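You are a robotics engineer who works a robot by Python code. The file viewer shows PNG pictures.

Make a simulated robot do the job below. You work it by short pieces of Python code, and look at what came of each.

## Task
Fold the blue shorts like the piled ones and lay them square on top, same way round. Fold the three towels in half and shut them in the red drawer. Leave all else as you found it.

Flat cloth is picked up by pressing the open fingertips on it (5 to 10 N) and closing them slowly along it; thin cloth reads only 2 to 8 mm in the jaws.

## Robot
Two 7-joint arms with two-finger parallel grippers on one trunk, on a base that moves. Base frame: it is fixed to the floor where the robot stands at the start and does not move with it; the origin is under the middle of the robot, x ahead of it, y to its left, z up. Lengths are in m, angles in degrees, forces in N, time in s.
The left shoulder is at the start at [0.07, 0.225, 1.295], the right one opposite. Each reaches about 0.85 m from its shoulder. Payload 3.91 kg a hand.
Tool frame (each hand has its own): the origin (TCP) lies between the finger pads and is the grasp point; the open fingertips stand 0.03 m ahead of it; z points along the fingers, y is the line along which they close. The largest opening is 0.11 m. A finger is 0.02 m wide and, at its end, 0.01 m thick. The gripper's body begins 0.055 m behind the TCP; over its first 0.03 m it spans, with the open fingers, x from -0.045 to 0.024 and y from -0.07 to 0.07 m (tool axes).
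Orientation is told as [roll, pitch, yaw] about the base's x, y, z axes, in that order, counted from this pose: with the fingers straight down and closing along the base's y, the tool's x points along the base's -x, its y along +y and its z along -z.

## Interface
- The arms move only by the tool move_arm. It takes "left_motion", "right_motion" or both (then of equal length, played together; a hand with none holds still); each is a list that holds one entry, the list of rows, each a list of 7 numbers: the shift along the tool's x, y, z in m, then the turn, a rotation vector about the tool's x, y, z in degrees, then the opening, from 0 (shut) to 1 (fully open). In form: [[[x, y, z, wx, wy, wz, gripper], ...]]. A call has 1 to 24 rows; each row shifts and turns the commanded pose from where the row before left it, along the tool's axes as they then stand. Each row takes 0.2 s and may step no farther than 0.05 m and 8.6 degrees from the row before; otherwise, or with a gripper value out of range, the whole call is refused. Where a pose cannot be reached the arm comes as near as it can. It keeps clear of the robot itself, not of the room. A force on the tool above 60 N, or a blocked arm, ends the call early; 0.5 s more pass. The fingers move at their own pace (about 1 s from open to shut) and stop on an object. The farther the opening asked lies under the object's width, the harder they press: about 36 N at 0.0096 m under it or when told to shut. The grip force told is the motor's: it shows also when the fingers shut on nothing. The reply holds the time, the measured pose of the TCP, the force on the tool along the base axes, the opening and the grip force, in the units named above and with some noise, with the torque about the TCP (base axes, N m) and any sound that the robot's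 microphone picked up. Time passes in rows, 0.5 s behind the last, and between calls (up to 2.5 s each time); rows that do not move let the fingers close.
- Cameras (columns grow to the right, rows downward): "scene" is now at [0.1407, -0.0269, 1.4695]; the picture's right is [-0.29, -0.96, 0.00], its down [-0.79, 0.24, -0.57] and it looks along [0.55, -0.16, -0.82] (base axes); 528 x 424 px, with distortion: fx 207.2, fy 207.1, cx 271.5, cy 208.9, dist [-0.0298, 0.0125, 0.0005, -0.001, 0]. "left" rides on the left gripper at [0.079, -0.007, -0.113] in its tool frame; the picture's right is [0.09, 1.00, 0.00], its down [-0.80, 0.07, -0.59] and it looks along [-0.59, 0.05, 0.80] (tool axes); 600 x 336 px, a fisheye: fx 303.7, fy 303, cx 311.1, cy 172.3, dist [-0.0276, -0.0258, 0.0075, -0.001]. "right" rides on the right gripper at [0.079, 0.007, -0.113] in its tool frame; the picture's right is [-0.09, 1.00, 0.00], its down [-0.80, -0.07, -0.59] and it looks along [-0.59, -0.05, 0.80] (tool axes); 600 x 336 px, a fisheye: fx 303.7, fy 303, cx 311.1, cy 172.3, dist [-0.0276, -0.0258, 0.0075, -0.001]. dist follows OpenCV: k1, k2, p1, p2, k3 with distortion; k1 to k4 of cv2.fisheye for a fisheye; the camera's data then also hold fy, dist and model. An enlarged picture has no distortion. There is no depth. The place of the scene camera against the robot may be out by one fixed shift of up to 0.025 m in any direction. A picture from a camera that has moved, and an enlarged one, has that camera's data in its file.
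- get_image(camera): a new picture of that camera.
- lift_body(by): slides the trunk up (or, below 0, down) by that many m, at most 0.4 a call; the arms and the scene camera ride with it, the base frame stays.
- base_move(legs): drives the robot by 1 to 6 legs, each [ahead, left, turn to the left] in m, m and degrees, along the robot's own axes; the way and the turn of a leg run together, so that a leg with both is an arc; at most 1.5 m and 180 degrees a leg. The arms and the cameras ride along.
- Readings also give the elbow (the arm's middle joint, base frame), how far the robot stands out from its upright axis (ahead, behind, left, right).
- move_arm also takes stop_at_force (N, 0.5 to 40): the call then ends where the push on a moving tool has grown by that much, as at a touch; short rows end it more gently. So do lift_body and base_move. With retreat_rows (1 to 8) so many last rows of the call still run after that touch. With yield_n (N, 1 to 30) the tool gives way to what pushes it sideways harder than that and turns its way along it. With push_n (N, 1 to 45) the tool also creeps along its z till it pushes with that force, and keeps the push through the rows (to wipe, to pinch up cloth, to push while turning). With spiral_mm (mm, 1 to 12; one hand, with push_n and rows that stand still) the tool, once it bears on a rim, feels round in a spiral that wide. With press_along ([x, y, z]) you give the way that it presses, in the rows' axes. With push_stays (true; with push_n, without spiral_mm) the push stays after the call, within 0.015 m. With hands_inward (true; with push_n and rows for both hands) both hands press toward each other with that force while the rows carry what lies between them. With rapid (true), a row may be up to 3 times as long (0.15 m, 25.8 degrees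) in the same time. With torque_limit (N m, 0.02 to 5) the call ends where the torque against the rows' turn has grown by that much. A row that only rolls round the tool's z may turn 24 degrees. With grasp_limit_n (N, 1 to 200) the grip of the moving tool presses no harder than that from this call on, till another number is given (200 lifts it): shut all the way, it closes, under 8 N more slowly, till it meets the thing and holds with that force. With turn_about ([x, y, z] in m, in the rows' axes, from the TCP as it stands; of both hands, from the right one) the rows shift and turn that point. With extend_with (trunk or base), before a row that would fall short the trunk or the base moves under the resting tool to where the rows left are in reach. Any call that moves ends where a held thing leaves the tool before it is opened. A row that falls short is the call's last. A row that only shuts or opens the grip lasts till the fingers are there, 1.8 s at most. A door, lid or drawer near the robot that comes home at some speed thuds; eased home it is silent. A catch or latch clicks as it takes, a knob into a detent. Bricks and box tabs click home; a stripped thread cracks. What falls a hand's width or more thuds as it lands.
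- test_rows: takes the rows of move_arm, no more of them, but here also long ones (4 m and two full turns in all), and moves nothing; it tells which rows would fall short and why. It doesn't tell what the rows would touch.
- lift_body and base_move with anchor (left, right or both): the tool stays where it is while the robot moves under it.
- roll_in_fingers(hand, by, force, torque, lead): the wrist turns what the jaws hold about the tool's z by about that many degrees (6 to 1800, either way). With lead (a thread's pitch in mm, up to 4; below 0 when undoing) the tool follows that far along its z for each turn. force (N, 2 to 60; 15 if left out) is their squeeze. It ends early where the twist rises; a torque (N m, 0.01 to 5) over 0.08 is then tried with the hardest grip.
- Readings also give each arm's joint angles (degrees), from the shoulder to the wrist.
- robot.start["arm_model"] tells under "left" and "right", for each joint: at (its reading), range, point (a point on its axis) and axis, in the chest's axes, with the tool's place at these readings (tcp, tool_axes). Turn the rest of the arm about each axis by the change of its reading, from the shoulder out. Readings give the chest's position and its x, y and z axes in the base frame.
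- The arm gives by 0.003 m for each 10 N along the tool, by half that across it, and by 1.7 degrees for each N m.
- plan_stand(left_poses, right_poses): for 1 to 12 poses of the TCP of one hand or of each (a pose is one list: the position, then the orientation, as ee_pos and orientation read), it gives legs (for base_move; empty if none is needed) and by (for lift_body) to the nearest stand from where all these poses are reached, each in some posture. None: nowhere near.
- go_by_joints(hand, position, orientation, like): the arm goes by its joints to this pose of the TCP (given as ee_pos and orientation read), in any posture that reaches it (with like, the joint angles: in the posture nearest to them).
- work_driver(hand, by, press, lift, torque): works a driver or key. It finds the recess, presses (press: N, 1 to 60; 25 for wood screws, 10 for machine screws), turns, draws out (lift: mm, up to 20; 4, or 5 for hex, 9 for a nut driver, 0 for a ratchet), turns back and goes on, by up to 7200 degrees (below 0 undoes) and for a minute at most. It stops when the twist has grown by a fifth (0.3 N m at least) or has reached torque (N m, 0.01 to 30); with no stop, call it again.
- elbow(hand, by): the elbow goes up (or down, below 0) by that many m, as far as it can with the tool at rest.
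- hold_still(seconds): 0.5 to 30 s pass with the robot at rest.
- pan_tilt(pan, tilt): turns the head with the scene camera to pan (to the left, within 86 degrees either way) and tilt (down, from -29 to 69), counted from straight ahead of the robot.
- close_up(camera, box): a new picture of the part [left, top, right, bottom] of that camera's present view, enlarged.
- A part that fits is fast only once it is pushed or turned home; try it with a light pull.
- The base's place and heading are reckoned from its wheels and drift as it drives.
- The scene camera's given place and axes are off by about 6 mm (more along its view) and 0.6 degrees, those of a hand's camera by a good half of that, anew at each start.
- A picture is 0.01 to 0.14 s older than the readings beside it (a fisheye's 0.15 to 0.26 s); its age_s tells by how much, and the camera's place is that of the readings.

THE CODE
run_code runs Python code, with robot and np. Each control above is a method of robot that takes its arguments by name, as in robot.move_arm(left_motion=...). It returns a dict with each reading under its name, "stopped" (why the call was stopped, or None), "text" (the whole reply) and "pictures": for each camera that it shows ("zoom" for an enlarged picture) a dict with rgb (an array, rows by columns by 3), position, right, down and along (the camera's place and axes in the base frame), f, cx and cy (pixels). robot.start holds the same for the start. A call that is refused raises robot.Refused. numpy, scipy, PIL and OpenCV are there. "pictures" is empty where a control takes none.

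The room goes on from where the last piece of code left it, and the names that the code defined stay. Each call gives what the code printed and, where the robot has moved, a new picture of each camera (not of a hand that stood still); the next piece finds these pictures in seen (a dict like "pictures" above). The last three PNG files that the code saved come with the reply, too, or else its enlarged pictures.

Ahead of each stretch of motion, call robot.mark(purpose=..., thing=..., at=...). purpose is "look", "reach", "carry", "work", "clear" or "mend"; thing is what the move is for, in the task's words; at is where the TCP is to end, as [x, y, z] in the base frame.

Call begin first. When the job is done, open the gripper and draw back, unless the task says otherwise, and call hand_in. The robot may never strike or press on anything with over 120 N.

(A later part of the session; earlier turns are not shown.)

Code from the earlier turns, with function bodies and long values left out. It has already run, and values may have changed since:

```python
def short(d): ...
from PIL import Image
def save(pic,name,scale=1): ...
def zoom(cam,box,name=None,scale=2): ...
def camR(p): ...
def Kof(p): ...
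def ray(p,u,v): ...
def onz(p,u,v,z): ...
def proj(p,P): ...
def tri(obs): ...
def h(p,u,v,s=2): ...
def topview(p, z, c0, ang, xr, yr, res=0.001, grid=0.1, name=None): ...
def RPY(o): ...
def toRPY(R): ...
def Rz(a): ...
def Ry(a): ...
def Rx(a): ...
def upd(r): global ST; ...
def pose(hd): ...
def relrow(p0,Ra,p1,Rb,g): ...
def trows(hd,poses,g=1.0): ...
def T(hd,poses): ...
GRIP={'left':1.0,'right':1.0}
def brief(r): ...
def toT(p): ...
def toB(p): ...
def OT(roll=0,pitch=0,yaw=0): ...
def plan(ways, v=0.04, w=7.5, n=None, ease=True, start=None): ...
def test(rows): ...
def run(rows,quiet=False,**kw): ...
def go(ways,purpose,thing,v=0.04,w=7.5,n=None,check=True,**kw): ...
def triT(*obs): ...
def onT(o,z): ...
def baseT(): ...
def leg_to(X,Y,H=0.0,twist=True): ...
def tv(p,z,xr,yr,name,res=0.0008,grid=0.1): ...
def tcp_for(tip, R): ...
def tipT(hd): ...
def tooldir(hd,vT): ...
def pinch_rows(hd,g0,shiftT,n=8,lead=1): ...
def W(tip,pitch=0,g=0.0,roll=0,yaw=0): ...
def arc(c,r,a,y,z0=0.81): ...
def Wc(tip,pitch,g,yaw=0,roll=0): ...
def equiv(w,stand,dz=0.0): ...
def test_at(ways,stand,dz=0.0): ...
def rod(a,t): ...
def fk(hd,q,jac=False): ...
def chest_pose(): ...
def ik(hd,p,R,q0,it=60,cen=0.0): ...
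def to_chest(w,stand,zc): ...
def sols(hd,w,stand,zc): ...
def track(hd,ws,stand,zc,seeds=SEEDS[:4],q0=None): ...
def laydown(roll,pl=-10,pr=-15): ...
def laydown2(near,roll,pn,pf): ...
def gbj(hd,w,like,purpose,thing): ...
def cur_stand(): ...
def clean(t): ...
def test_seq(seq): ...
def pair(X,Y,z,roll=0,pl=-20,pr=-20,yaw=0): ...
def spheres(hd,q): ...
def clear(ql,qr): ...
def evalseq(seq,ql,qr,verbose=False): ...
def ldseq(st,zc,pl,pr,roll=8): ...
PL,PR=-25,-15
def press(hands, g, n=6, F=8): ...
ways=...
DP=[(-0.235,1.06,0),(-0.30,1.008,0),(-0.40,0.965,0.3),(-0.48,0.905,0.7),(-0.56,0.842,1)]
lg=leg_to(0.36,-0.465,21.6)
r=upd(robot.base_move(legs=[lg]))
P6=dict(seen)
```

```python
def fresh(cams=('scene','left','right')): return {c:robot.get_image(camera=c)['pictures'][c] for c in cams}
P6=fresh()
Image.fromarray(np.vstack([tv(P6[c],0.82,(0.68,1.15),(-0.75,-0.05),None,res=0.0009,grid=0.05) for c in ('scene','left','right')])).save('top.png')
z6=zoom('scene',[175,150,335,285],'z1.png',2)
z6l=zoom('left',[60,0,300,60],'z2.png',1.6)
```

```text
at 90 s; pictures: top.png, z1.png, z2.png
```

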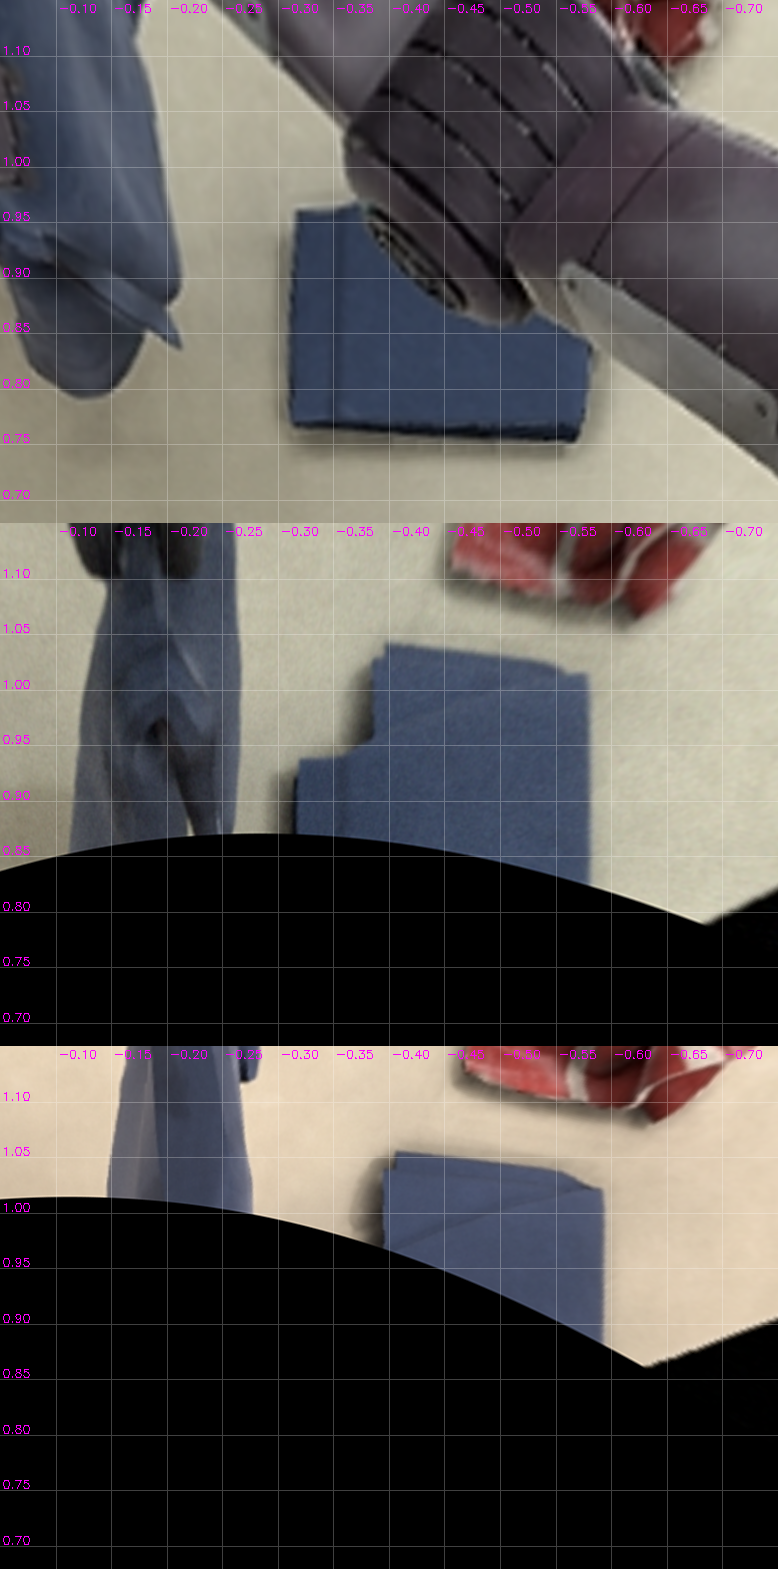

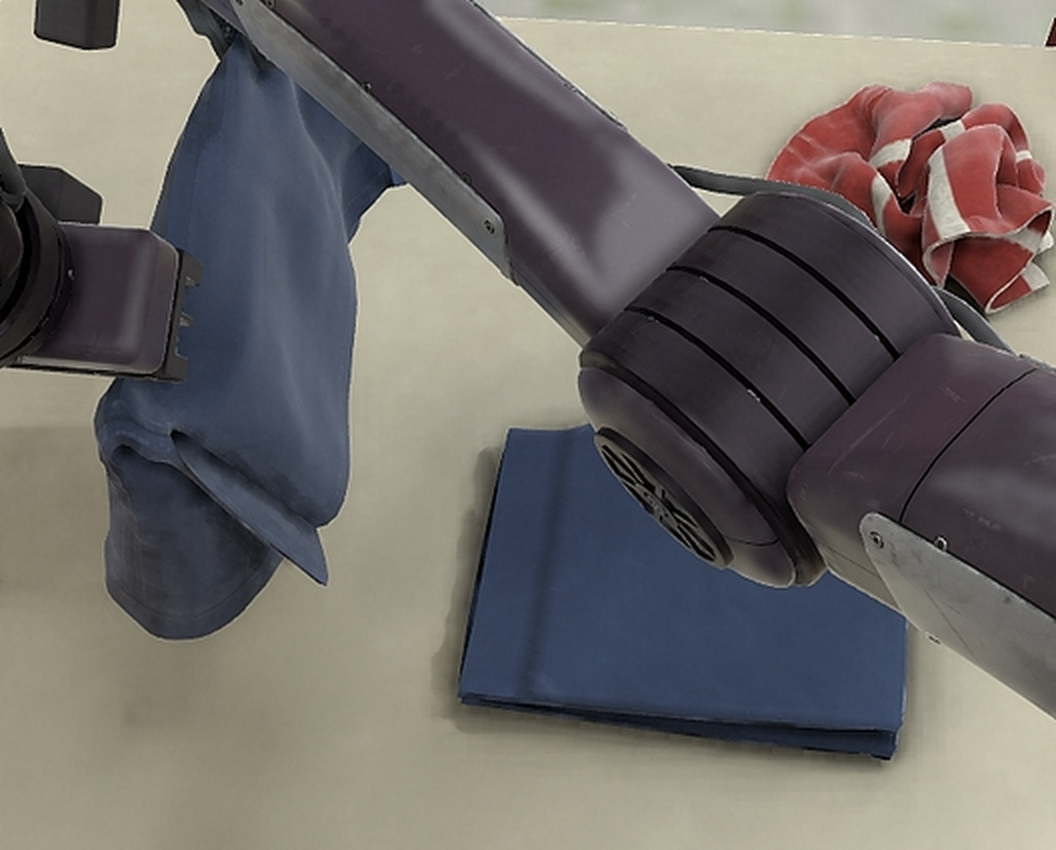

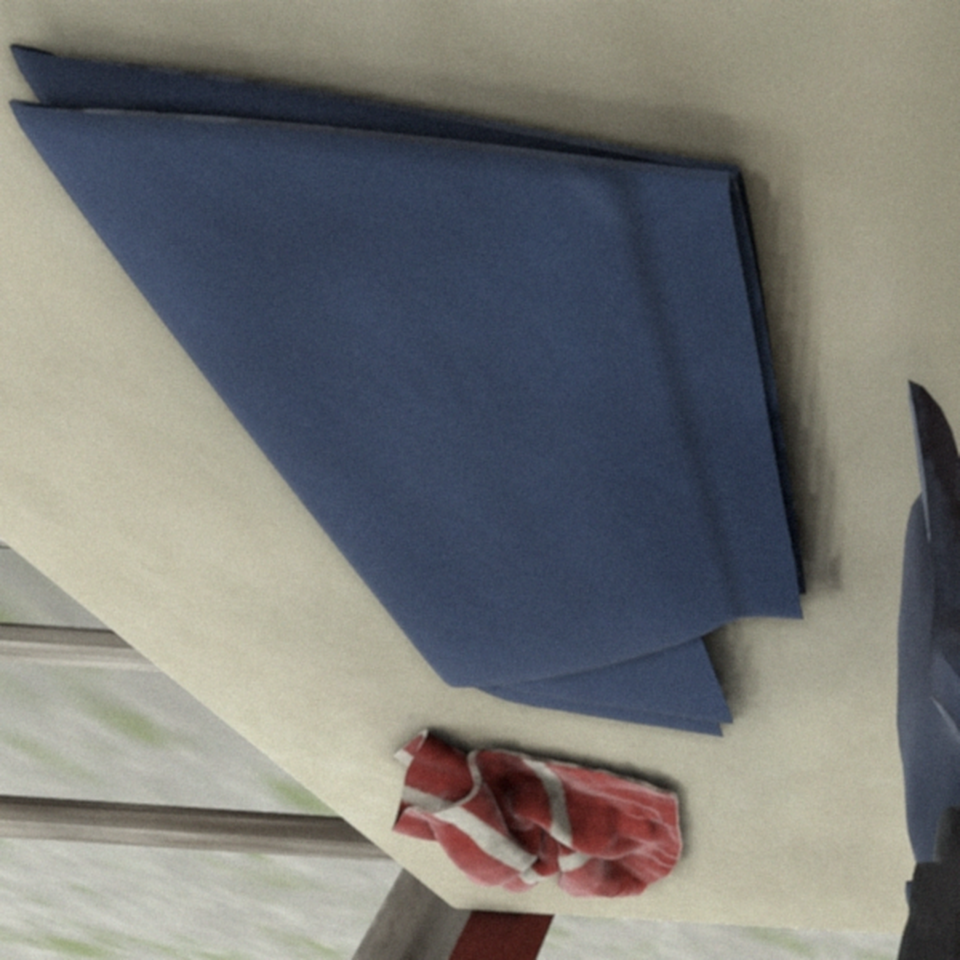

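```python
print('hem inner',triT(h(z6,326,584),h(z6l,910,380,1.6)))
print('wn',triT(h(z6,463,692),h(z6l,730,178,1.6)),onT(h(z6l,730,178,1.6),0.822),onT(h(z6,463,692),0.822))
print('fn',triT(h(z6,901,727),h(z6l,12,102,1.6)),onT(h(z6l,12,102,1.6),0.822),onT(h(z6,901,727),0.822))
print('wf',triT(h(z6,509,429),h(z6l,800,617,1.6)),onT(h(z6l,800,617,1.6),0.822),onT(h(z6,509,429),0.822))
```

```text
hem inner (array([ 0.7896, -0.241 ,  0.9002]), array([0.0085, 0.0085]))
wn (array([ 0.7605, -0.3144,  0.8289]), array([0.0077, 0.0077])) [ 0.7546 -0.3137  0.822 ] [ 0.771 -0.315  0.822]
fn (array([ 0.7628, -0.574 ,  0.8225]), array([0.0065, 0.0065])) [ 0.7563 -0.5712  0.822 ] [ 0.7698 -0.5754  0.822 ]
wf (array([ 0.9504, -0.3198,  0.8172]), array([0.0085, 0.0085])) [ 0.9366 -0.3188  0.822 ] [ 0.9572 -0.3182  0.822 ]
at 90 s; pictures: none, as the robot has not moved
```

```python
def pairw(X,Y,z,roll=0,g=0.0):
    return {'left':W([X,Y,z],PL,g,roll),'right':W([X+0.196,Y+0.002,z],PR,g,roll)}
def ways_of(lst): return {hd:[w[hd] for w in lst] for hd in lst[0]}
r=go(ways_of([pairw(0.789,-0.222,1.055),pairw(0.788,-0.27,1.003)]),'carry','blue shorts',v=0.018,w=6)
if r:
    (bx,by),bh=baseT()
    robot.mark(purpose='carry',thing='blue shorts',at=[float(x) for x in pose('right')[0]+toB([0,-0.12,0])])
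    r=upd(robot.base_move(legs=[leg_to(bx,by-0.12,bh)]));brief(r);print(baseT(),tipT('left'),tipT('right'))
z7=zoom('scene',[175,150,335,285],'z1.png',2);zoom('left',[170,0,450,80],'z2.png',1.6)
```

```text
{'clock': 92.1, 'stopped': None, 'robot x, y, heading': [0.1491, -0.5647, -1.8], 'chest position': [0.1534, -0.5657, 1.3932]}
left T [ 0.782  -0.2695  1.0323] rpyT [ -0.2 -24.9   0.1] F [-0.2, 0.3, 1.0] w 0.0081 27.8 q [84.0, 27.6, -105.7, 107.7, -58.6, -31.4, 142.6] elb [ 0.5488 -0.0177  1.3591]
right T [ 0.9823 -0.2684  1.0328] rpyT [  0.1 -14.9   0.2] F [-0.2, 1.0, 1.1] w 0.0076 31.7 q [41.1, -8.6, -25.6, 58.0, 9.7, -88.1, 37.0] elb [ 0.6753 -0.5253  1.183 ]
>> left joints allow a turn about the tool's z of: [340.0, -40.0]
>> right joints allow a turn about the tool's z of: [70.0, -350.0]
{'clock': 94.0, 'stopped': None, 'robot x, y, heading': [0.1005, -0.6716, -1.6], 'chest position': [0.1059, -0.6769, 1.3932]}
left T [ 0.7814 -0.3906  1.0325] rpyT [ -0.  -24.9  -0.1] F [0.4, -0.8, -0.7] w 0.0081 28.2 q [84.0, 27.6, -105.7, 107.7, -58.7, -31.5, 142.6] elb [ 0.549 -0.137  1.359]
right T [ 0.9819 -0.3894  1.0329] rpyT [  0.2 -14.8   0.2] F [-1.3, -0.2, -1.9] w 0.0076 31.2 q [41.2, -8.6, -25.5, 57.9, 9.7, -88.1, 37.0] elb [ 0.6743 -0.644   1.183 ]
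(array([ 0.3529, -0.5802]), 21.2) [ 0.7886 -0.3906  1.0028] [ 0.9838 -0.3893  1.0024]
at 95 s; pictures: scene, right, left, z1.png, z2.png
```

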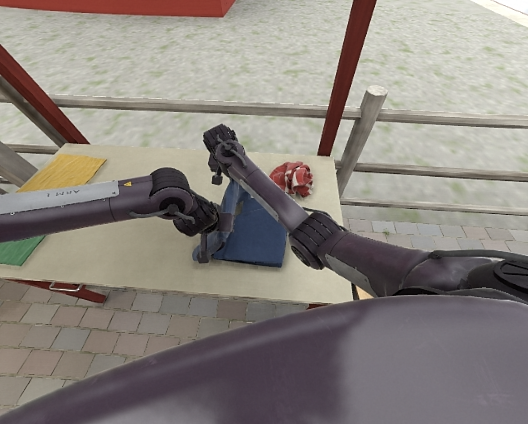

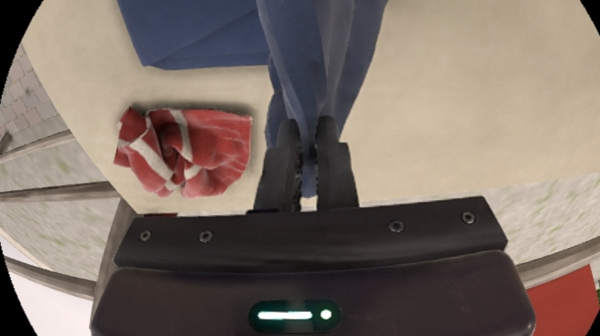

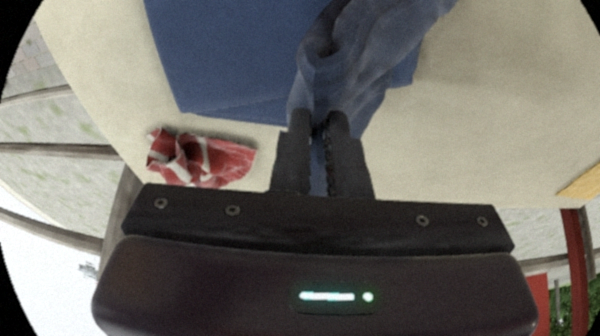

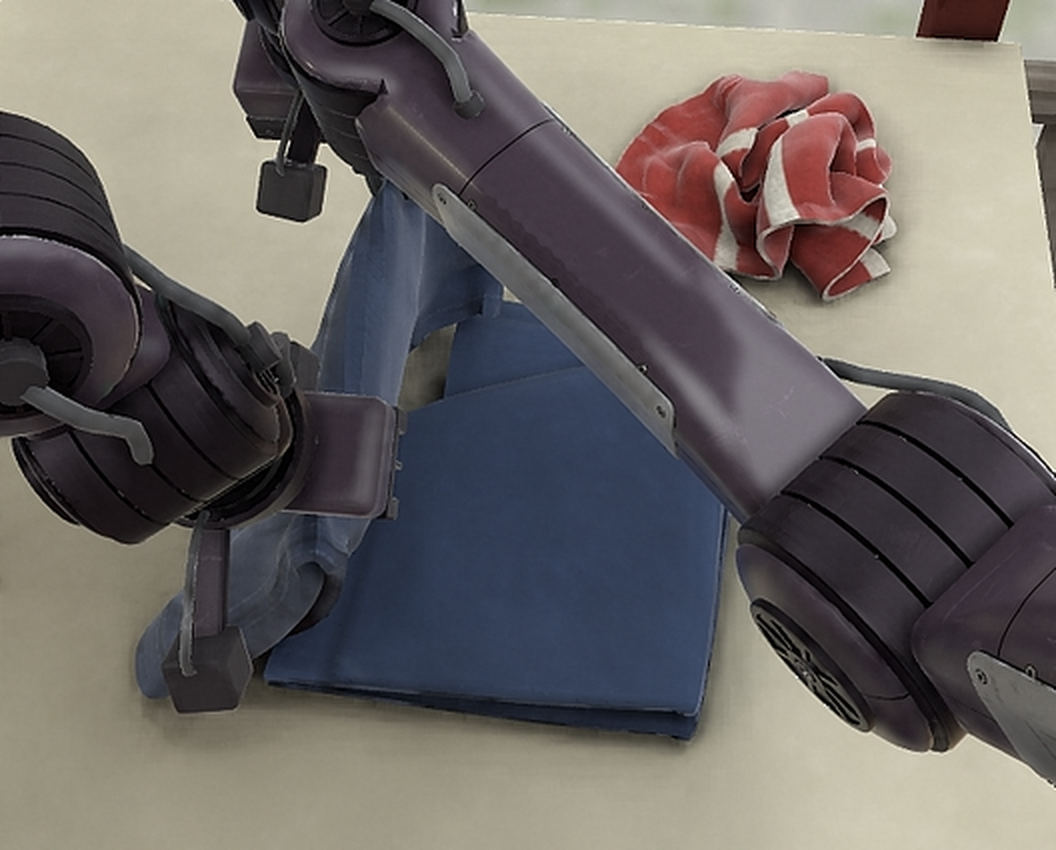

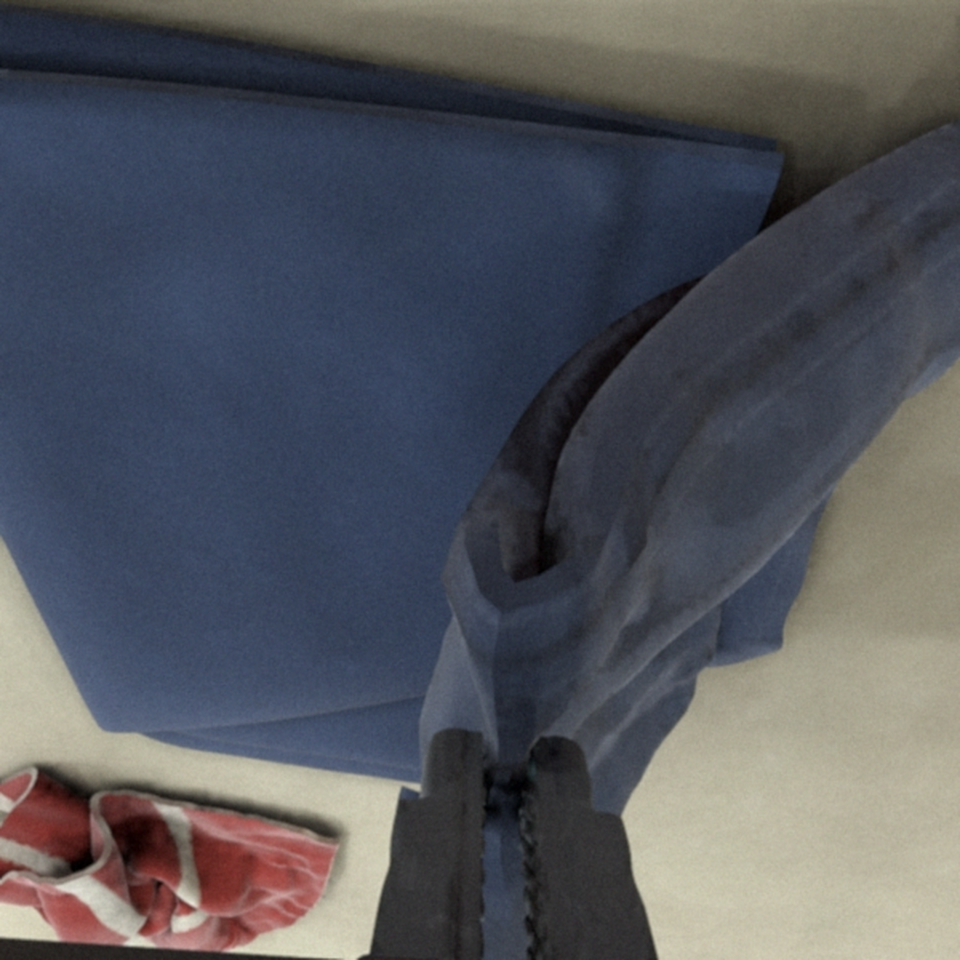

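```python
z8=zoom('scene',[220,170,275,220],'z1.png',2);z9=zoom('right',[170,0,450,100],'z2.png',1.6)
```

```text
at 99 s; pictures: z1.png, z2.png
```

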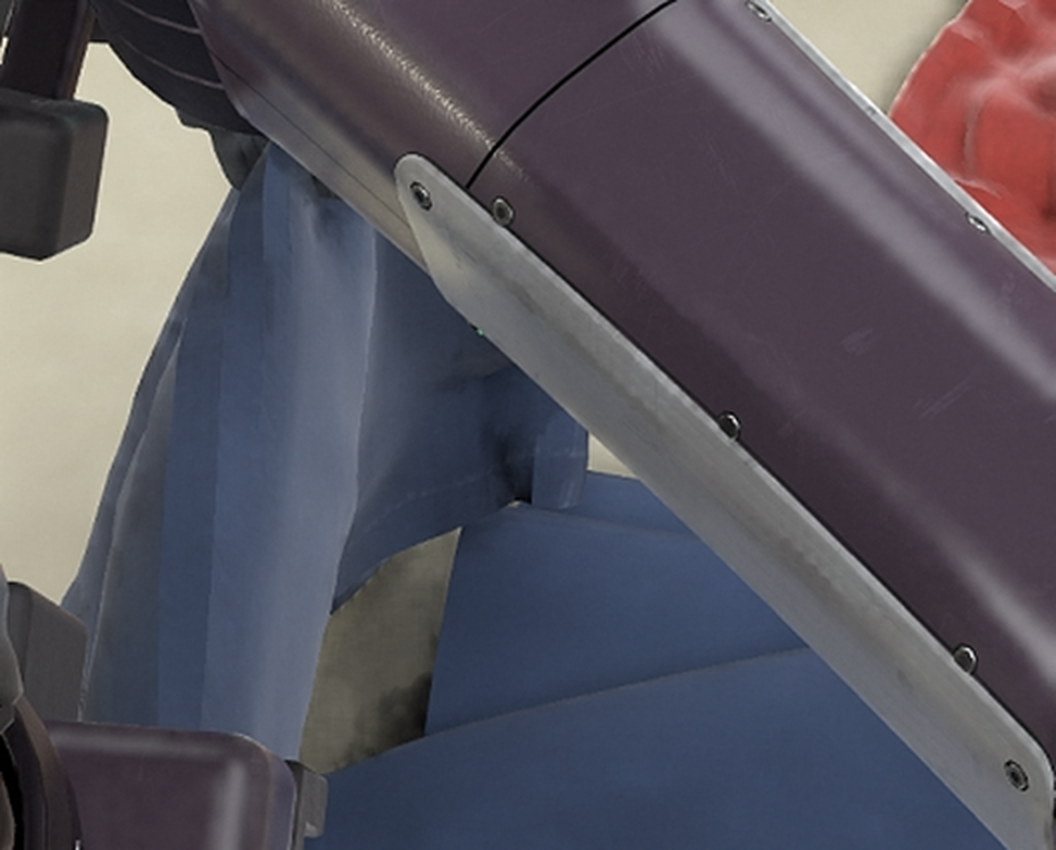

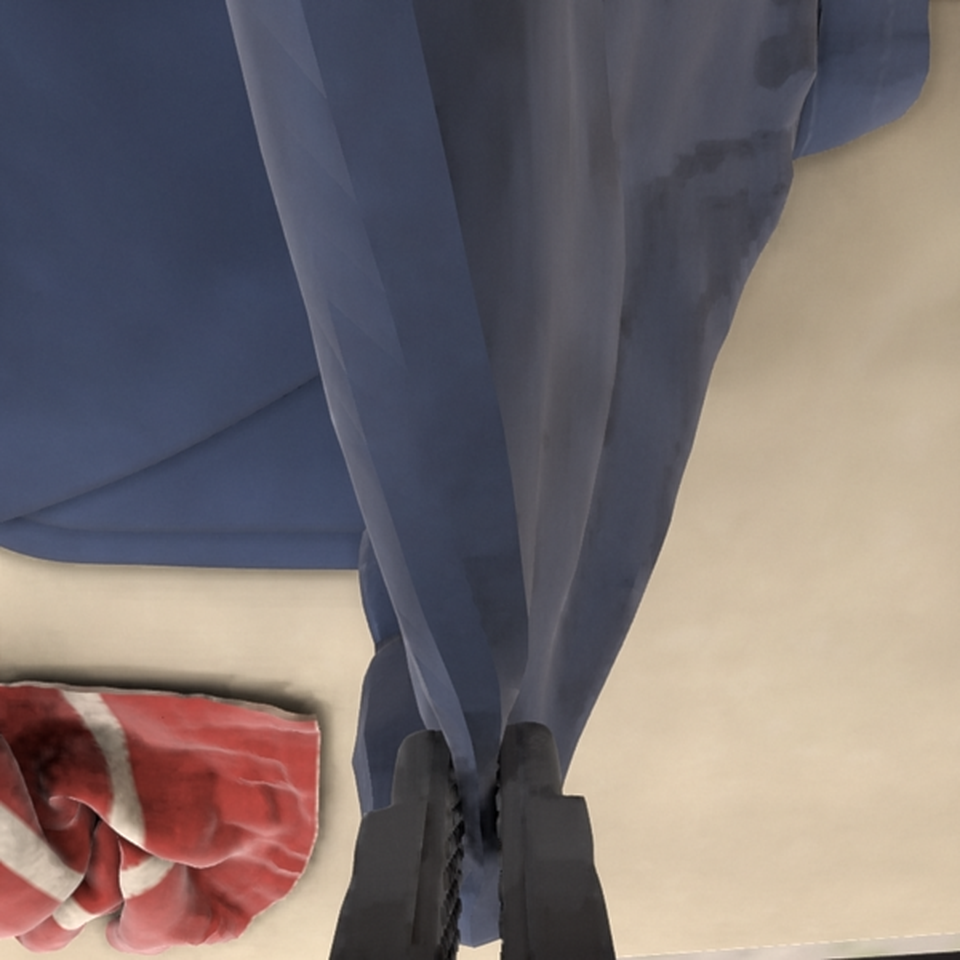

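```python
ways=ways_of([pairw(0.788,-0.452,0.972,2),pairw(0.788,-0.518,0.905,7),pairw(0.788,-0.57,0.845,12)])
r=go(ways,'carry','blue shorts',v=0.018,w=6)
print(tipT('left'),tipT('right'))
z7=zoom('scene',[195,165,355,300],'z1.png',2);zoom('left',[170,0,560,150],'z2.png',1.6);zoom('right',[170,0,560,150],'z3.png',1.6)
```

```text
{'clock': 105.1, 'stopped': None, 'robot x, y, heading': [0.1006, -0.6713, -1.6], 'chest position': [0.1051, -0.6769, 1.3929]}
left T [ 0.7815 -0.576   0.8751] rpyT [ 12.2 -25.1  -0.1] F [2.3, 2.8, 1.9] w 0.007 24.6 q [53.1, -15.1, -104.8, 58.7, -57.6, -55.0, 137.9] elb [ 0.5824 -0.3583  1.218 ]
right T [ 0.981  -0.5736  0.8746] rpyT [ 11.9 -15.1  -0.2] F [-1.0, 1.8, 2.6] w 0.0076 31.6 q [15.7, -3.2, 7.1, 69.2, -7.2, -66.7, 20.0] elb [ 0.5886 -0.7191  1.11  ]
>> left joints allow a turn about the tool's z of: [10.0, -130.0]
>> right joints allow a turn about the tool's z of: [0.0, -340.0]
[ 0.7885 -0.5696  0.846 ] [ 0.9829 -0.5674  0.8447]
at 105 s; pictures: scene, right, left, z1.png, z2.png, z3.png
```

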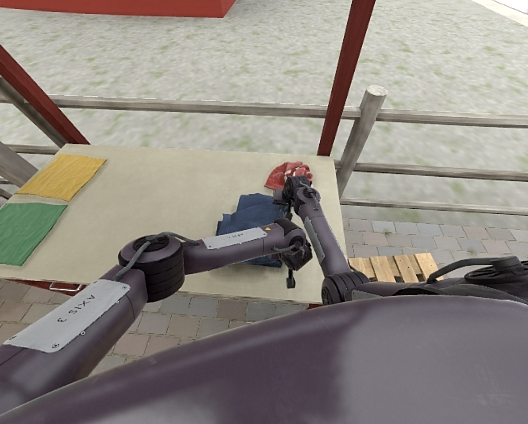

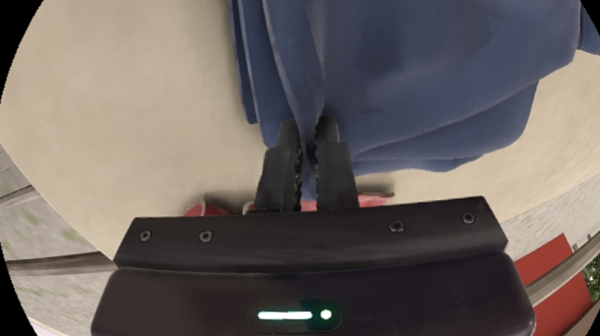

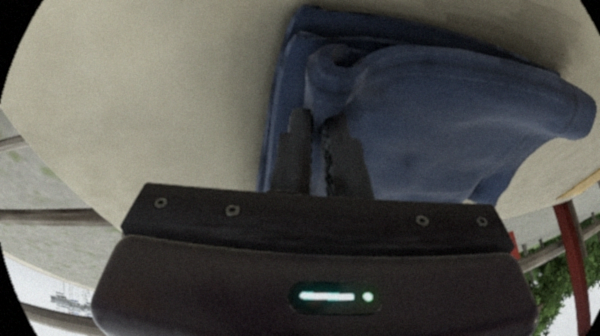

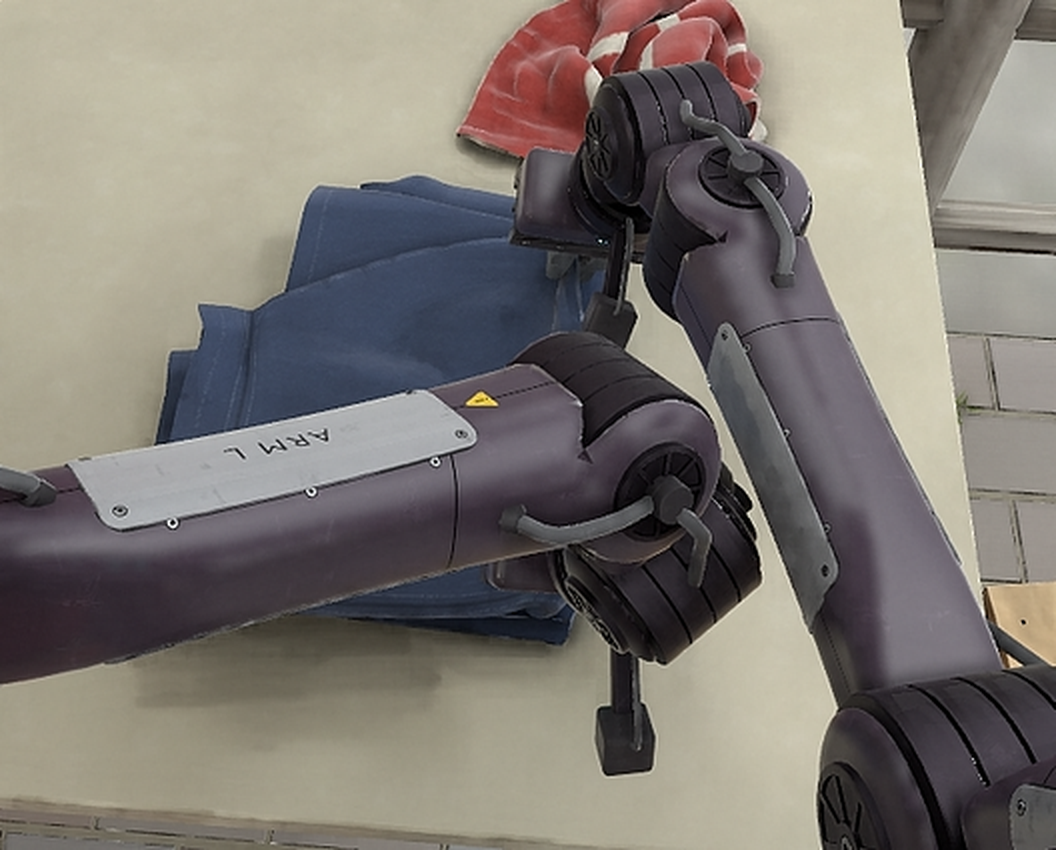

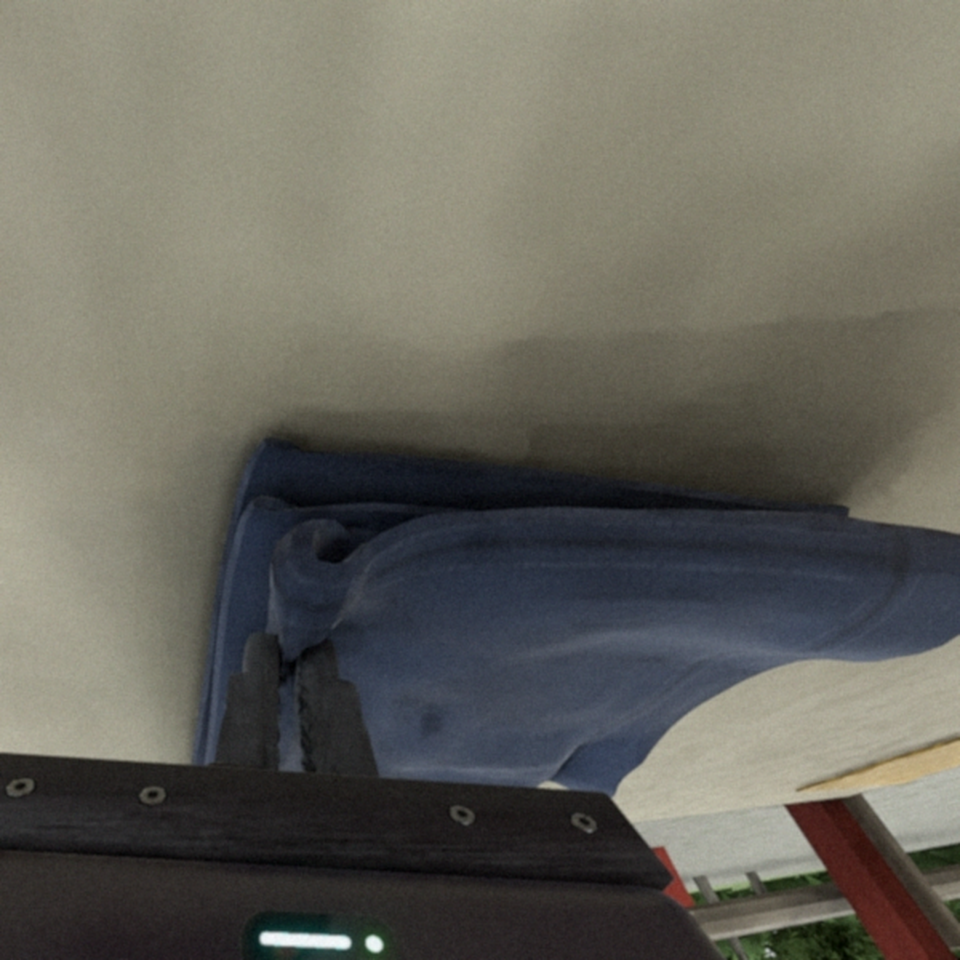

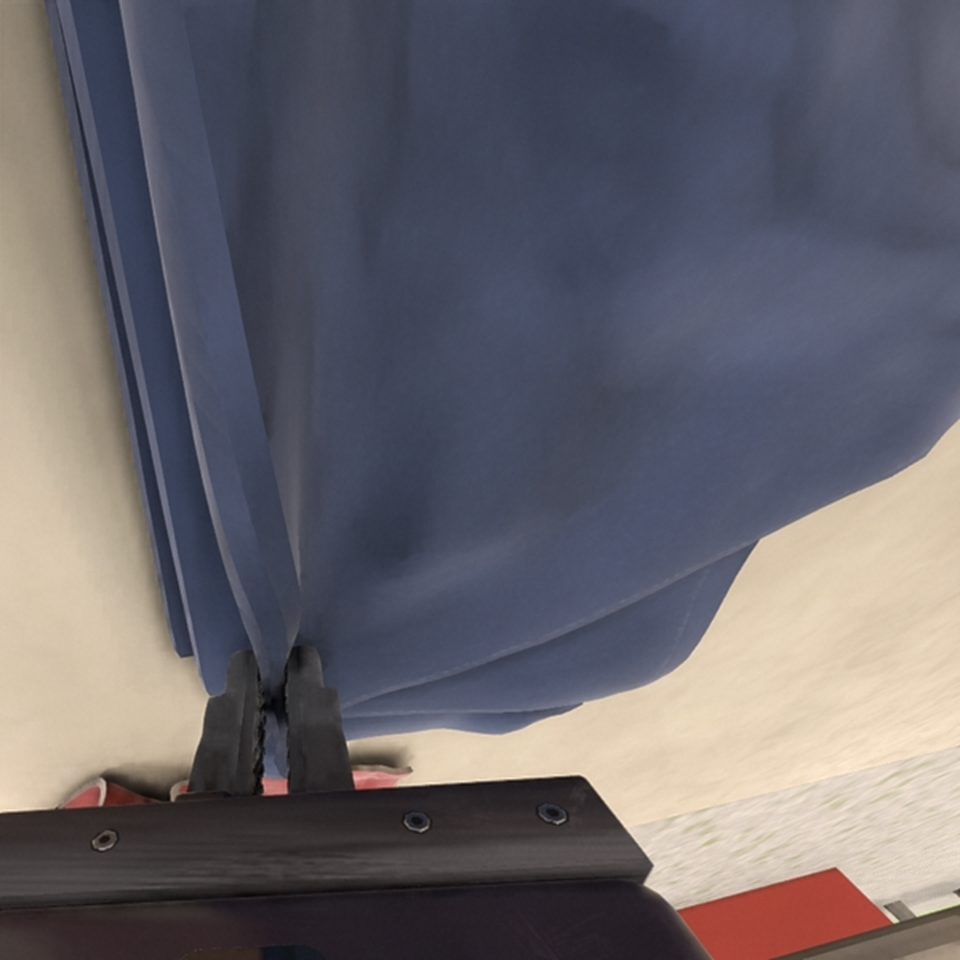

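```python
P7=fresh()
ims=[tv(P7[c],0.835,(0.68,1.15),(-0.7,-0.2),None,res=0.0009,grid=0.05) for c in ('scene','left','right')]
Image.fromarray(np.hstack(ims)).save('top.png')
print('waist far top',onT(h(z7,199,305),0.84),'waist far low',onT(h(z7,170,352),0.828),'hem far',onT(h(z7,318,186),0.825))
```

```text
waist far top [ 0.9579 -0.3158  0.84  ] waist far low [ 0.9269 -0.3004  0.828 ] hem far [ 1.0773 -0.3758  0.825 ]
at 105 s; pictures: top.png
```

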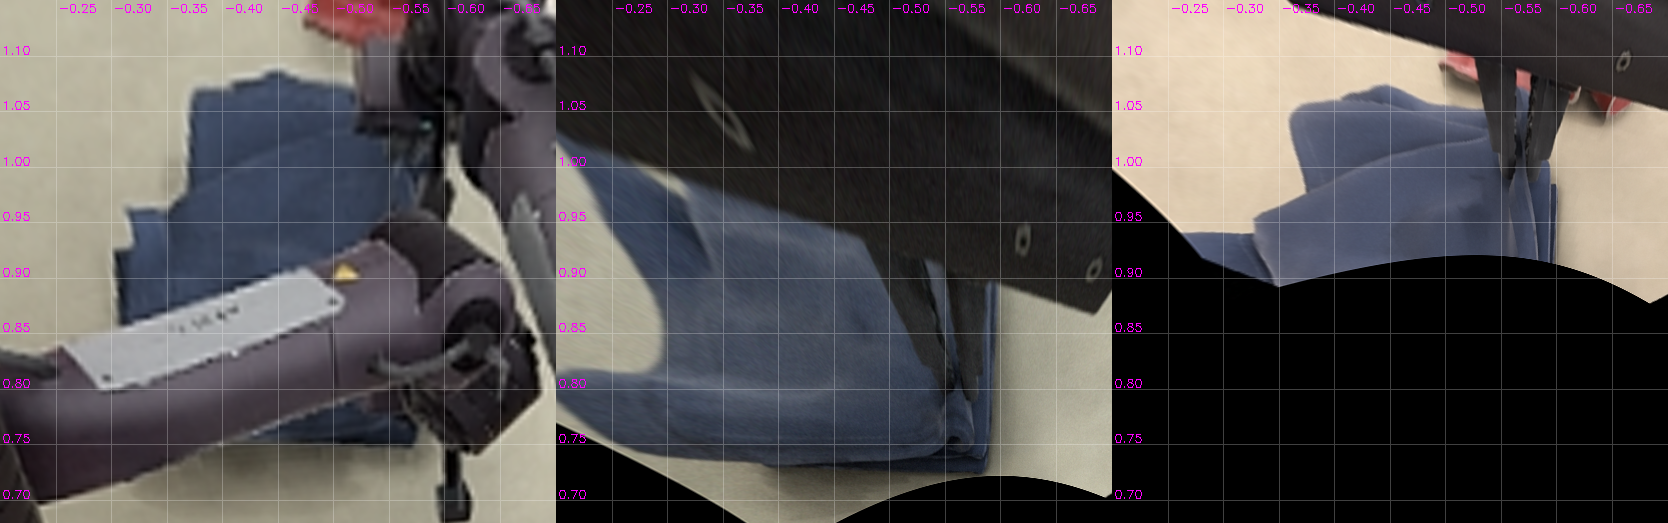

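```python
r=go(ways_of([pairw(0.788,-0.579,0.845,12)]),'carry','blue shorts',v=0.005,w=6)
if r:
    rows0={hd:[[0,0,0,0,0,0,g] for g in (0.25,0.42,0.42)] for hd in('left','right')}
    GRIP.update(left=0.42,right=0.42)
    ways={'left':[W([0.786,-0.582,0.885],PL,0.42,10),W([0.77,-0.53,0.95],PL,0.45,4),W([0.73,-0.36,0.98],PL,0.5,0)],
          'right':[W([0.982,-0.58,0.885],PR,0.42,10),W([0.975,-0.59,0.95],PR-3,0.45,4),W([0.94,-0.63,0.98],-25,0.5,0)]}
    rows=plan(ways,v=0.035,w=6);rows={k:rows0[k]+rows[k] for k in rows};t=test(rows);print(t,len(rows['left']))
    if 'short' not in t:
        robot.mark(purpose='clear',thing='blue shorts',at=[float(x) for x in ways['right'][-1][0]])
        r=run(rows)
z7=zoom('scene',[195,165,355,300],'z1.png',2)
```

```text
{'clock': 106.7, 'stopped': None, 'robot x, y, heading': [0.1006, -0.6713, -1.6], 'chest position': [0.105, -0.6767, 1.3929]}
left T [ 0.7814 -0.5857  0.8736] rpyT [ 12.1 -25.1   0.1] F [2.3, 1.7, 2.1] w 0.007 24.7 q [49.9, -15.2, -101.1, 57.4, -54.7, -58.7, 132.0] elb [ 0.5731 -0.3622  1.207 ]
right T [ 0.9823 -0.5832  0.8752] rpyT [ 12.  -14.9   0.3] F [-1.0, 2.8, 0.4] w 0.0076 31.4 q [15.5, -3.0, 9.0, 69.7, -8.8, -67.2, 19.2] elb [ 0.5885 -0.7213  1.109 ]
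>> left joints allow a turn about the tool's z of: [0.0, -120.0]
>> right joints allow a turn about the tool's z of: [0.0, -340.0]
left hand would fall short: row 4, 5 (row 4: the arm would meet the other arm; short by 0.012 m and 1.0 degrees; another posture of the arm reaches the last pose; with extend_with the robot looks for a place from which the rows are in reach) 14
at 107 s; pictures: scene, right, left, z1.png
```

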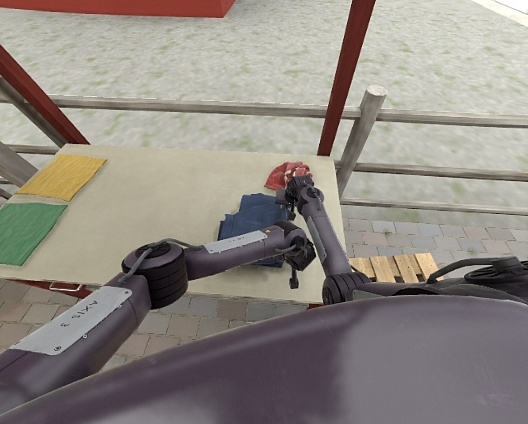

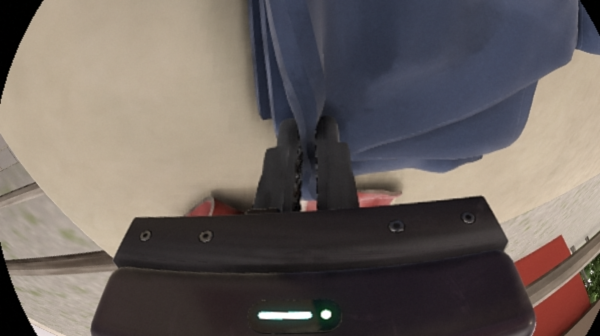

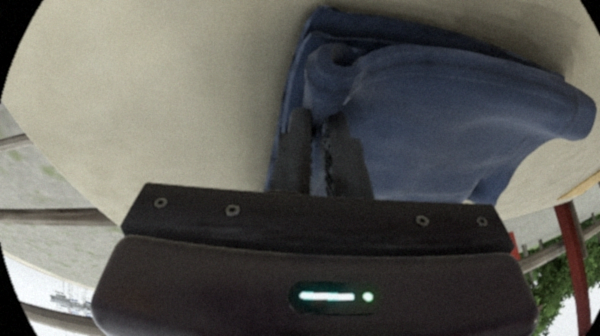

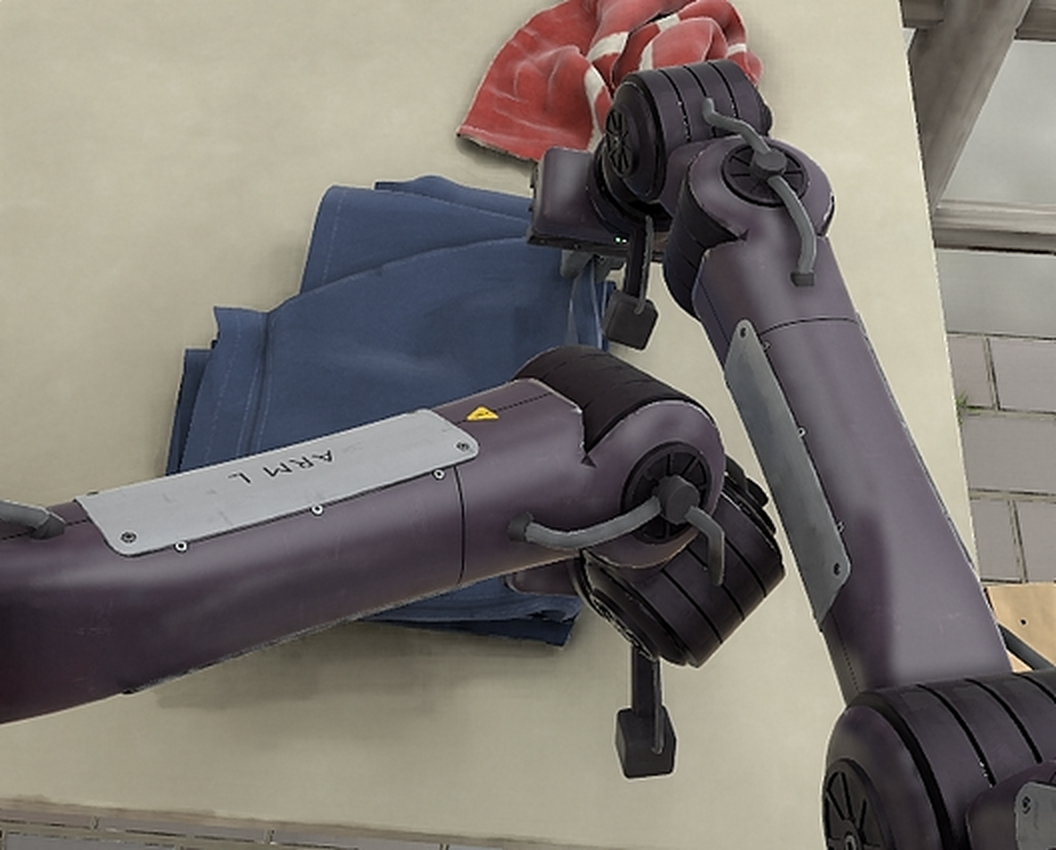

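```python
rows0={hd:[[0,0,0,0,0,0,g] for g in (0.25,0.42,0.42)] for hd in('left','right')}
GRIP.update(left=0.42,right=0.42)
ways={'left':[W([0.786,-0.577,0.882],PL,0.42,7),W([0.775,-0.50,0.94],PL,0.45,0),W([0.74,-0.28,0.97],PL,0.5,0,15)],
      'right':[W([0.983,-0.584,0.882],PR,0.42,12),W([0.99,-0.615,0.94],PR-3,0.45,8),W([1.02,-0.66,0.99],-25,0.5,0,10)]}
rows=plan(ways,v=0.035,w=6);rows={k:rows0[k]+rows[k] for k in rows};t=test(rows);print(t,len(rows['left']))
if 'short' not in t:
    robot.mark(purpose='clear',thing='blue shorts',at=[float(x) for x in ways['right'][-1][0]])
    r=run(rows)
z7=zoom('scene',[195,165,355,300],'z1.png',2)
```

```text
every row is in reach 16
{'clock': 111.1, 'stopped': None, 'robot x, y, heading': [0.1006, -0.6713, -1.6], 'chest position': [0.1053, -0.6754, 1.3934]}
left T [ 0.7334 -0.2799  0.9982] rpyT [ -0.4 -24.8  15.3] F [-1.5, 0.8, 2.2] w 0.0551 0.1 q [59.5, 48.9, -84.5, 112.1, -60.0, -43.5, 132.4] elb [ 0.4323 -0.084   1.288 ]
right T [ 1.0132 -0.6609  1.0203] rpyT [  0.  -25.1   9.9] F [1.4, 0.4, 1.4] w 0.0556 0.0 q [13.2, 4.8, 9.2, 93.6, -12.8, -81.8, 14.8] elb [ 0.5921 -0.7632  1.107 ]
>> left joints allow a turn about the tool's z of: [330.0, -230.0]
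>> right joints allow a turn about the tool's z of: [160.0, -290.0]
at 111 s; pictures: scene, right, left, z1.png
```

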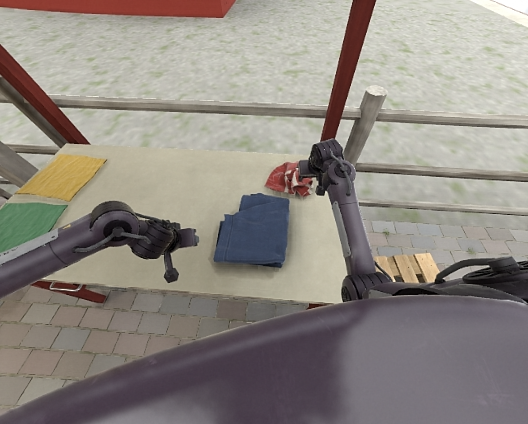

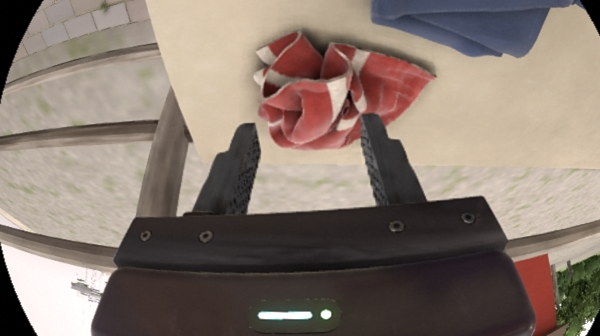

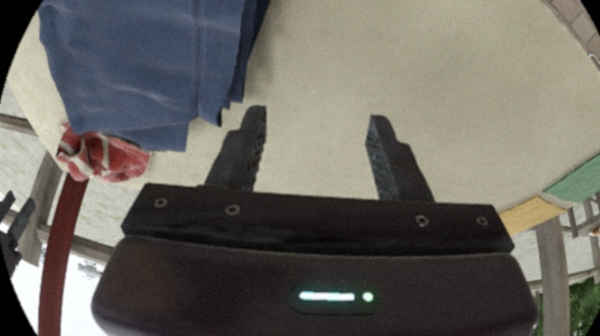

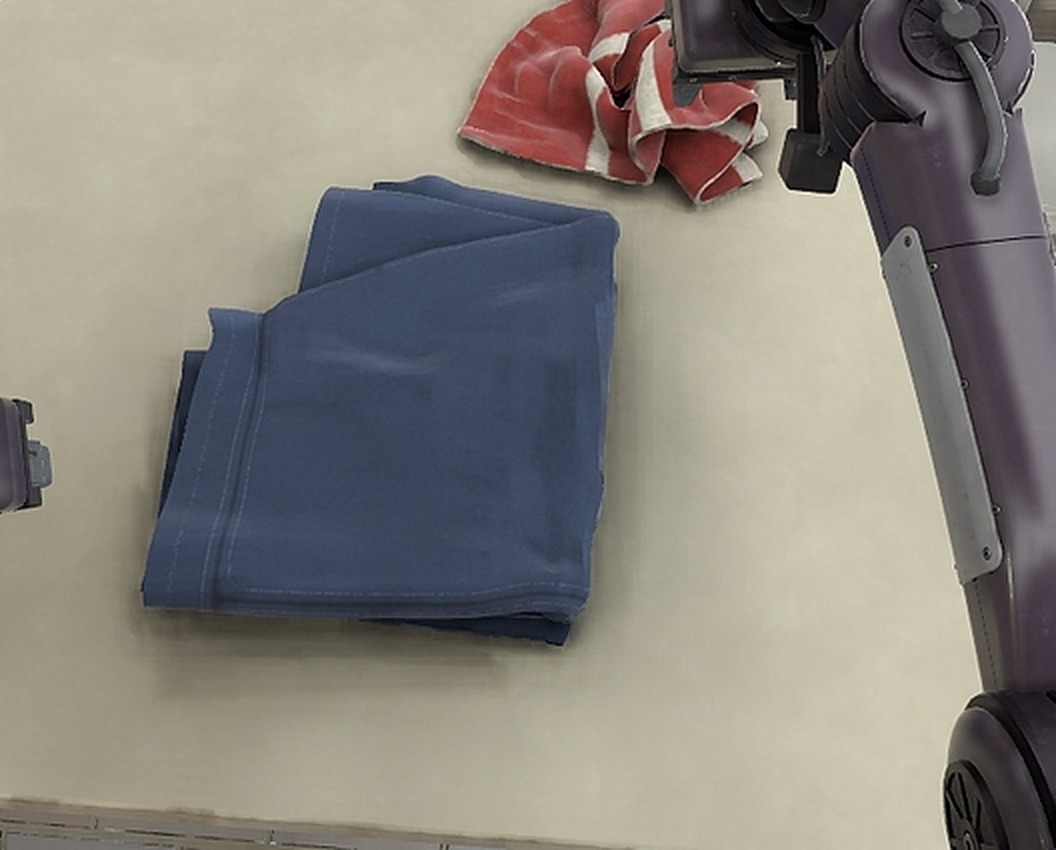

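```python
for n_,uv,z in (('waist near',(143,603),0.84),('fold near',(584,612),0.845),('fold far',(618,222),0.84),('waist far',(210,309),0.84),('hem far',(328,187),0.828)): print(n_,onT(h(z7,*uv),z))
print('pile low fold near',onT(h(z7,566,645),0.802))
zr=zoom('right',[235,10,455,165],'z1.png',2)
zl=zoom('left',[20,0,280,160],'z2.png',1.8)
zs=zoom('scene',[258,155,322,205],'z3.png',2)
```

```text
waist near [ 0.7504 -0.3263  0.84  ]
fold near [ 0.763  -0.5825  0.845 ]
fold far [ 1.0502 -0.5947  0.84  ]
waist far [ 0.9555 -0.323   0.84  ]
hem far [ 1.0749 -0.3831  0.828 ]
pile low fold near [ 0.7576 -0.5741  0.802 ]
at 111 s; pictures: z1.png, z2.png, z3.png
```

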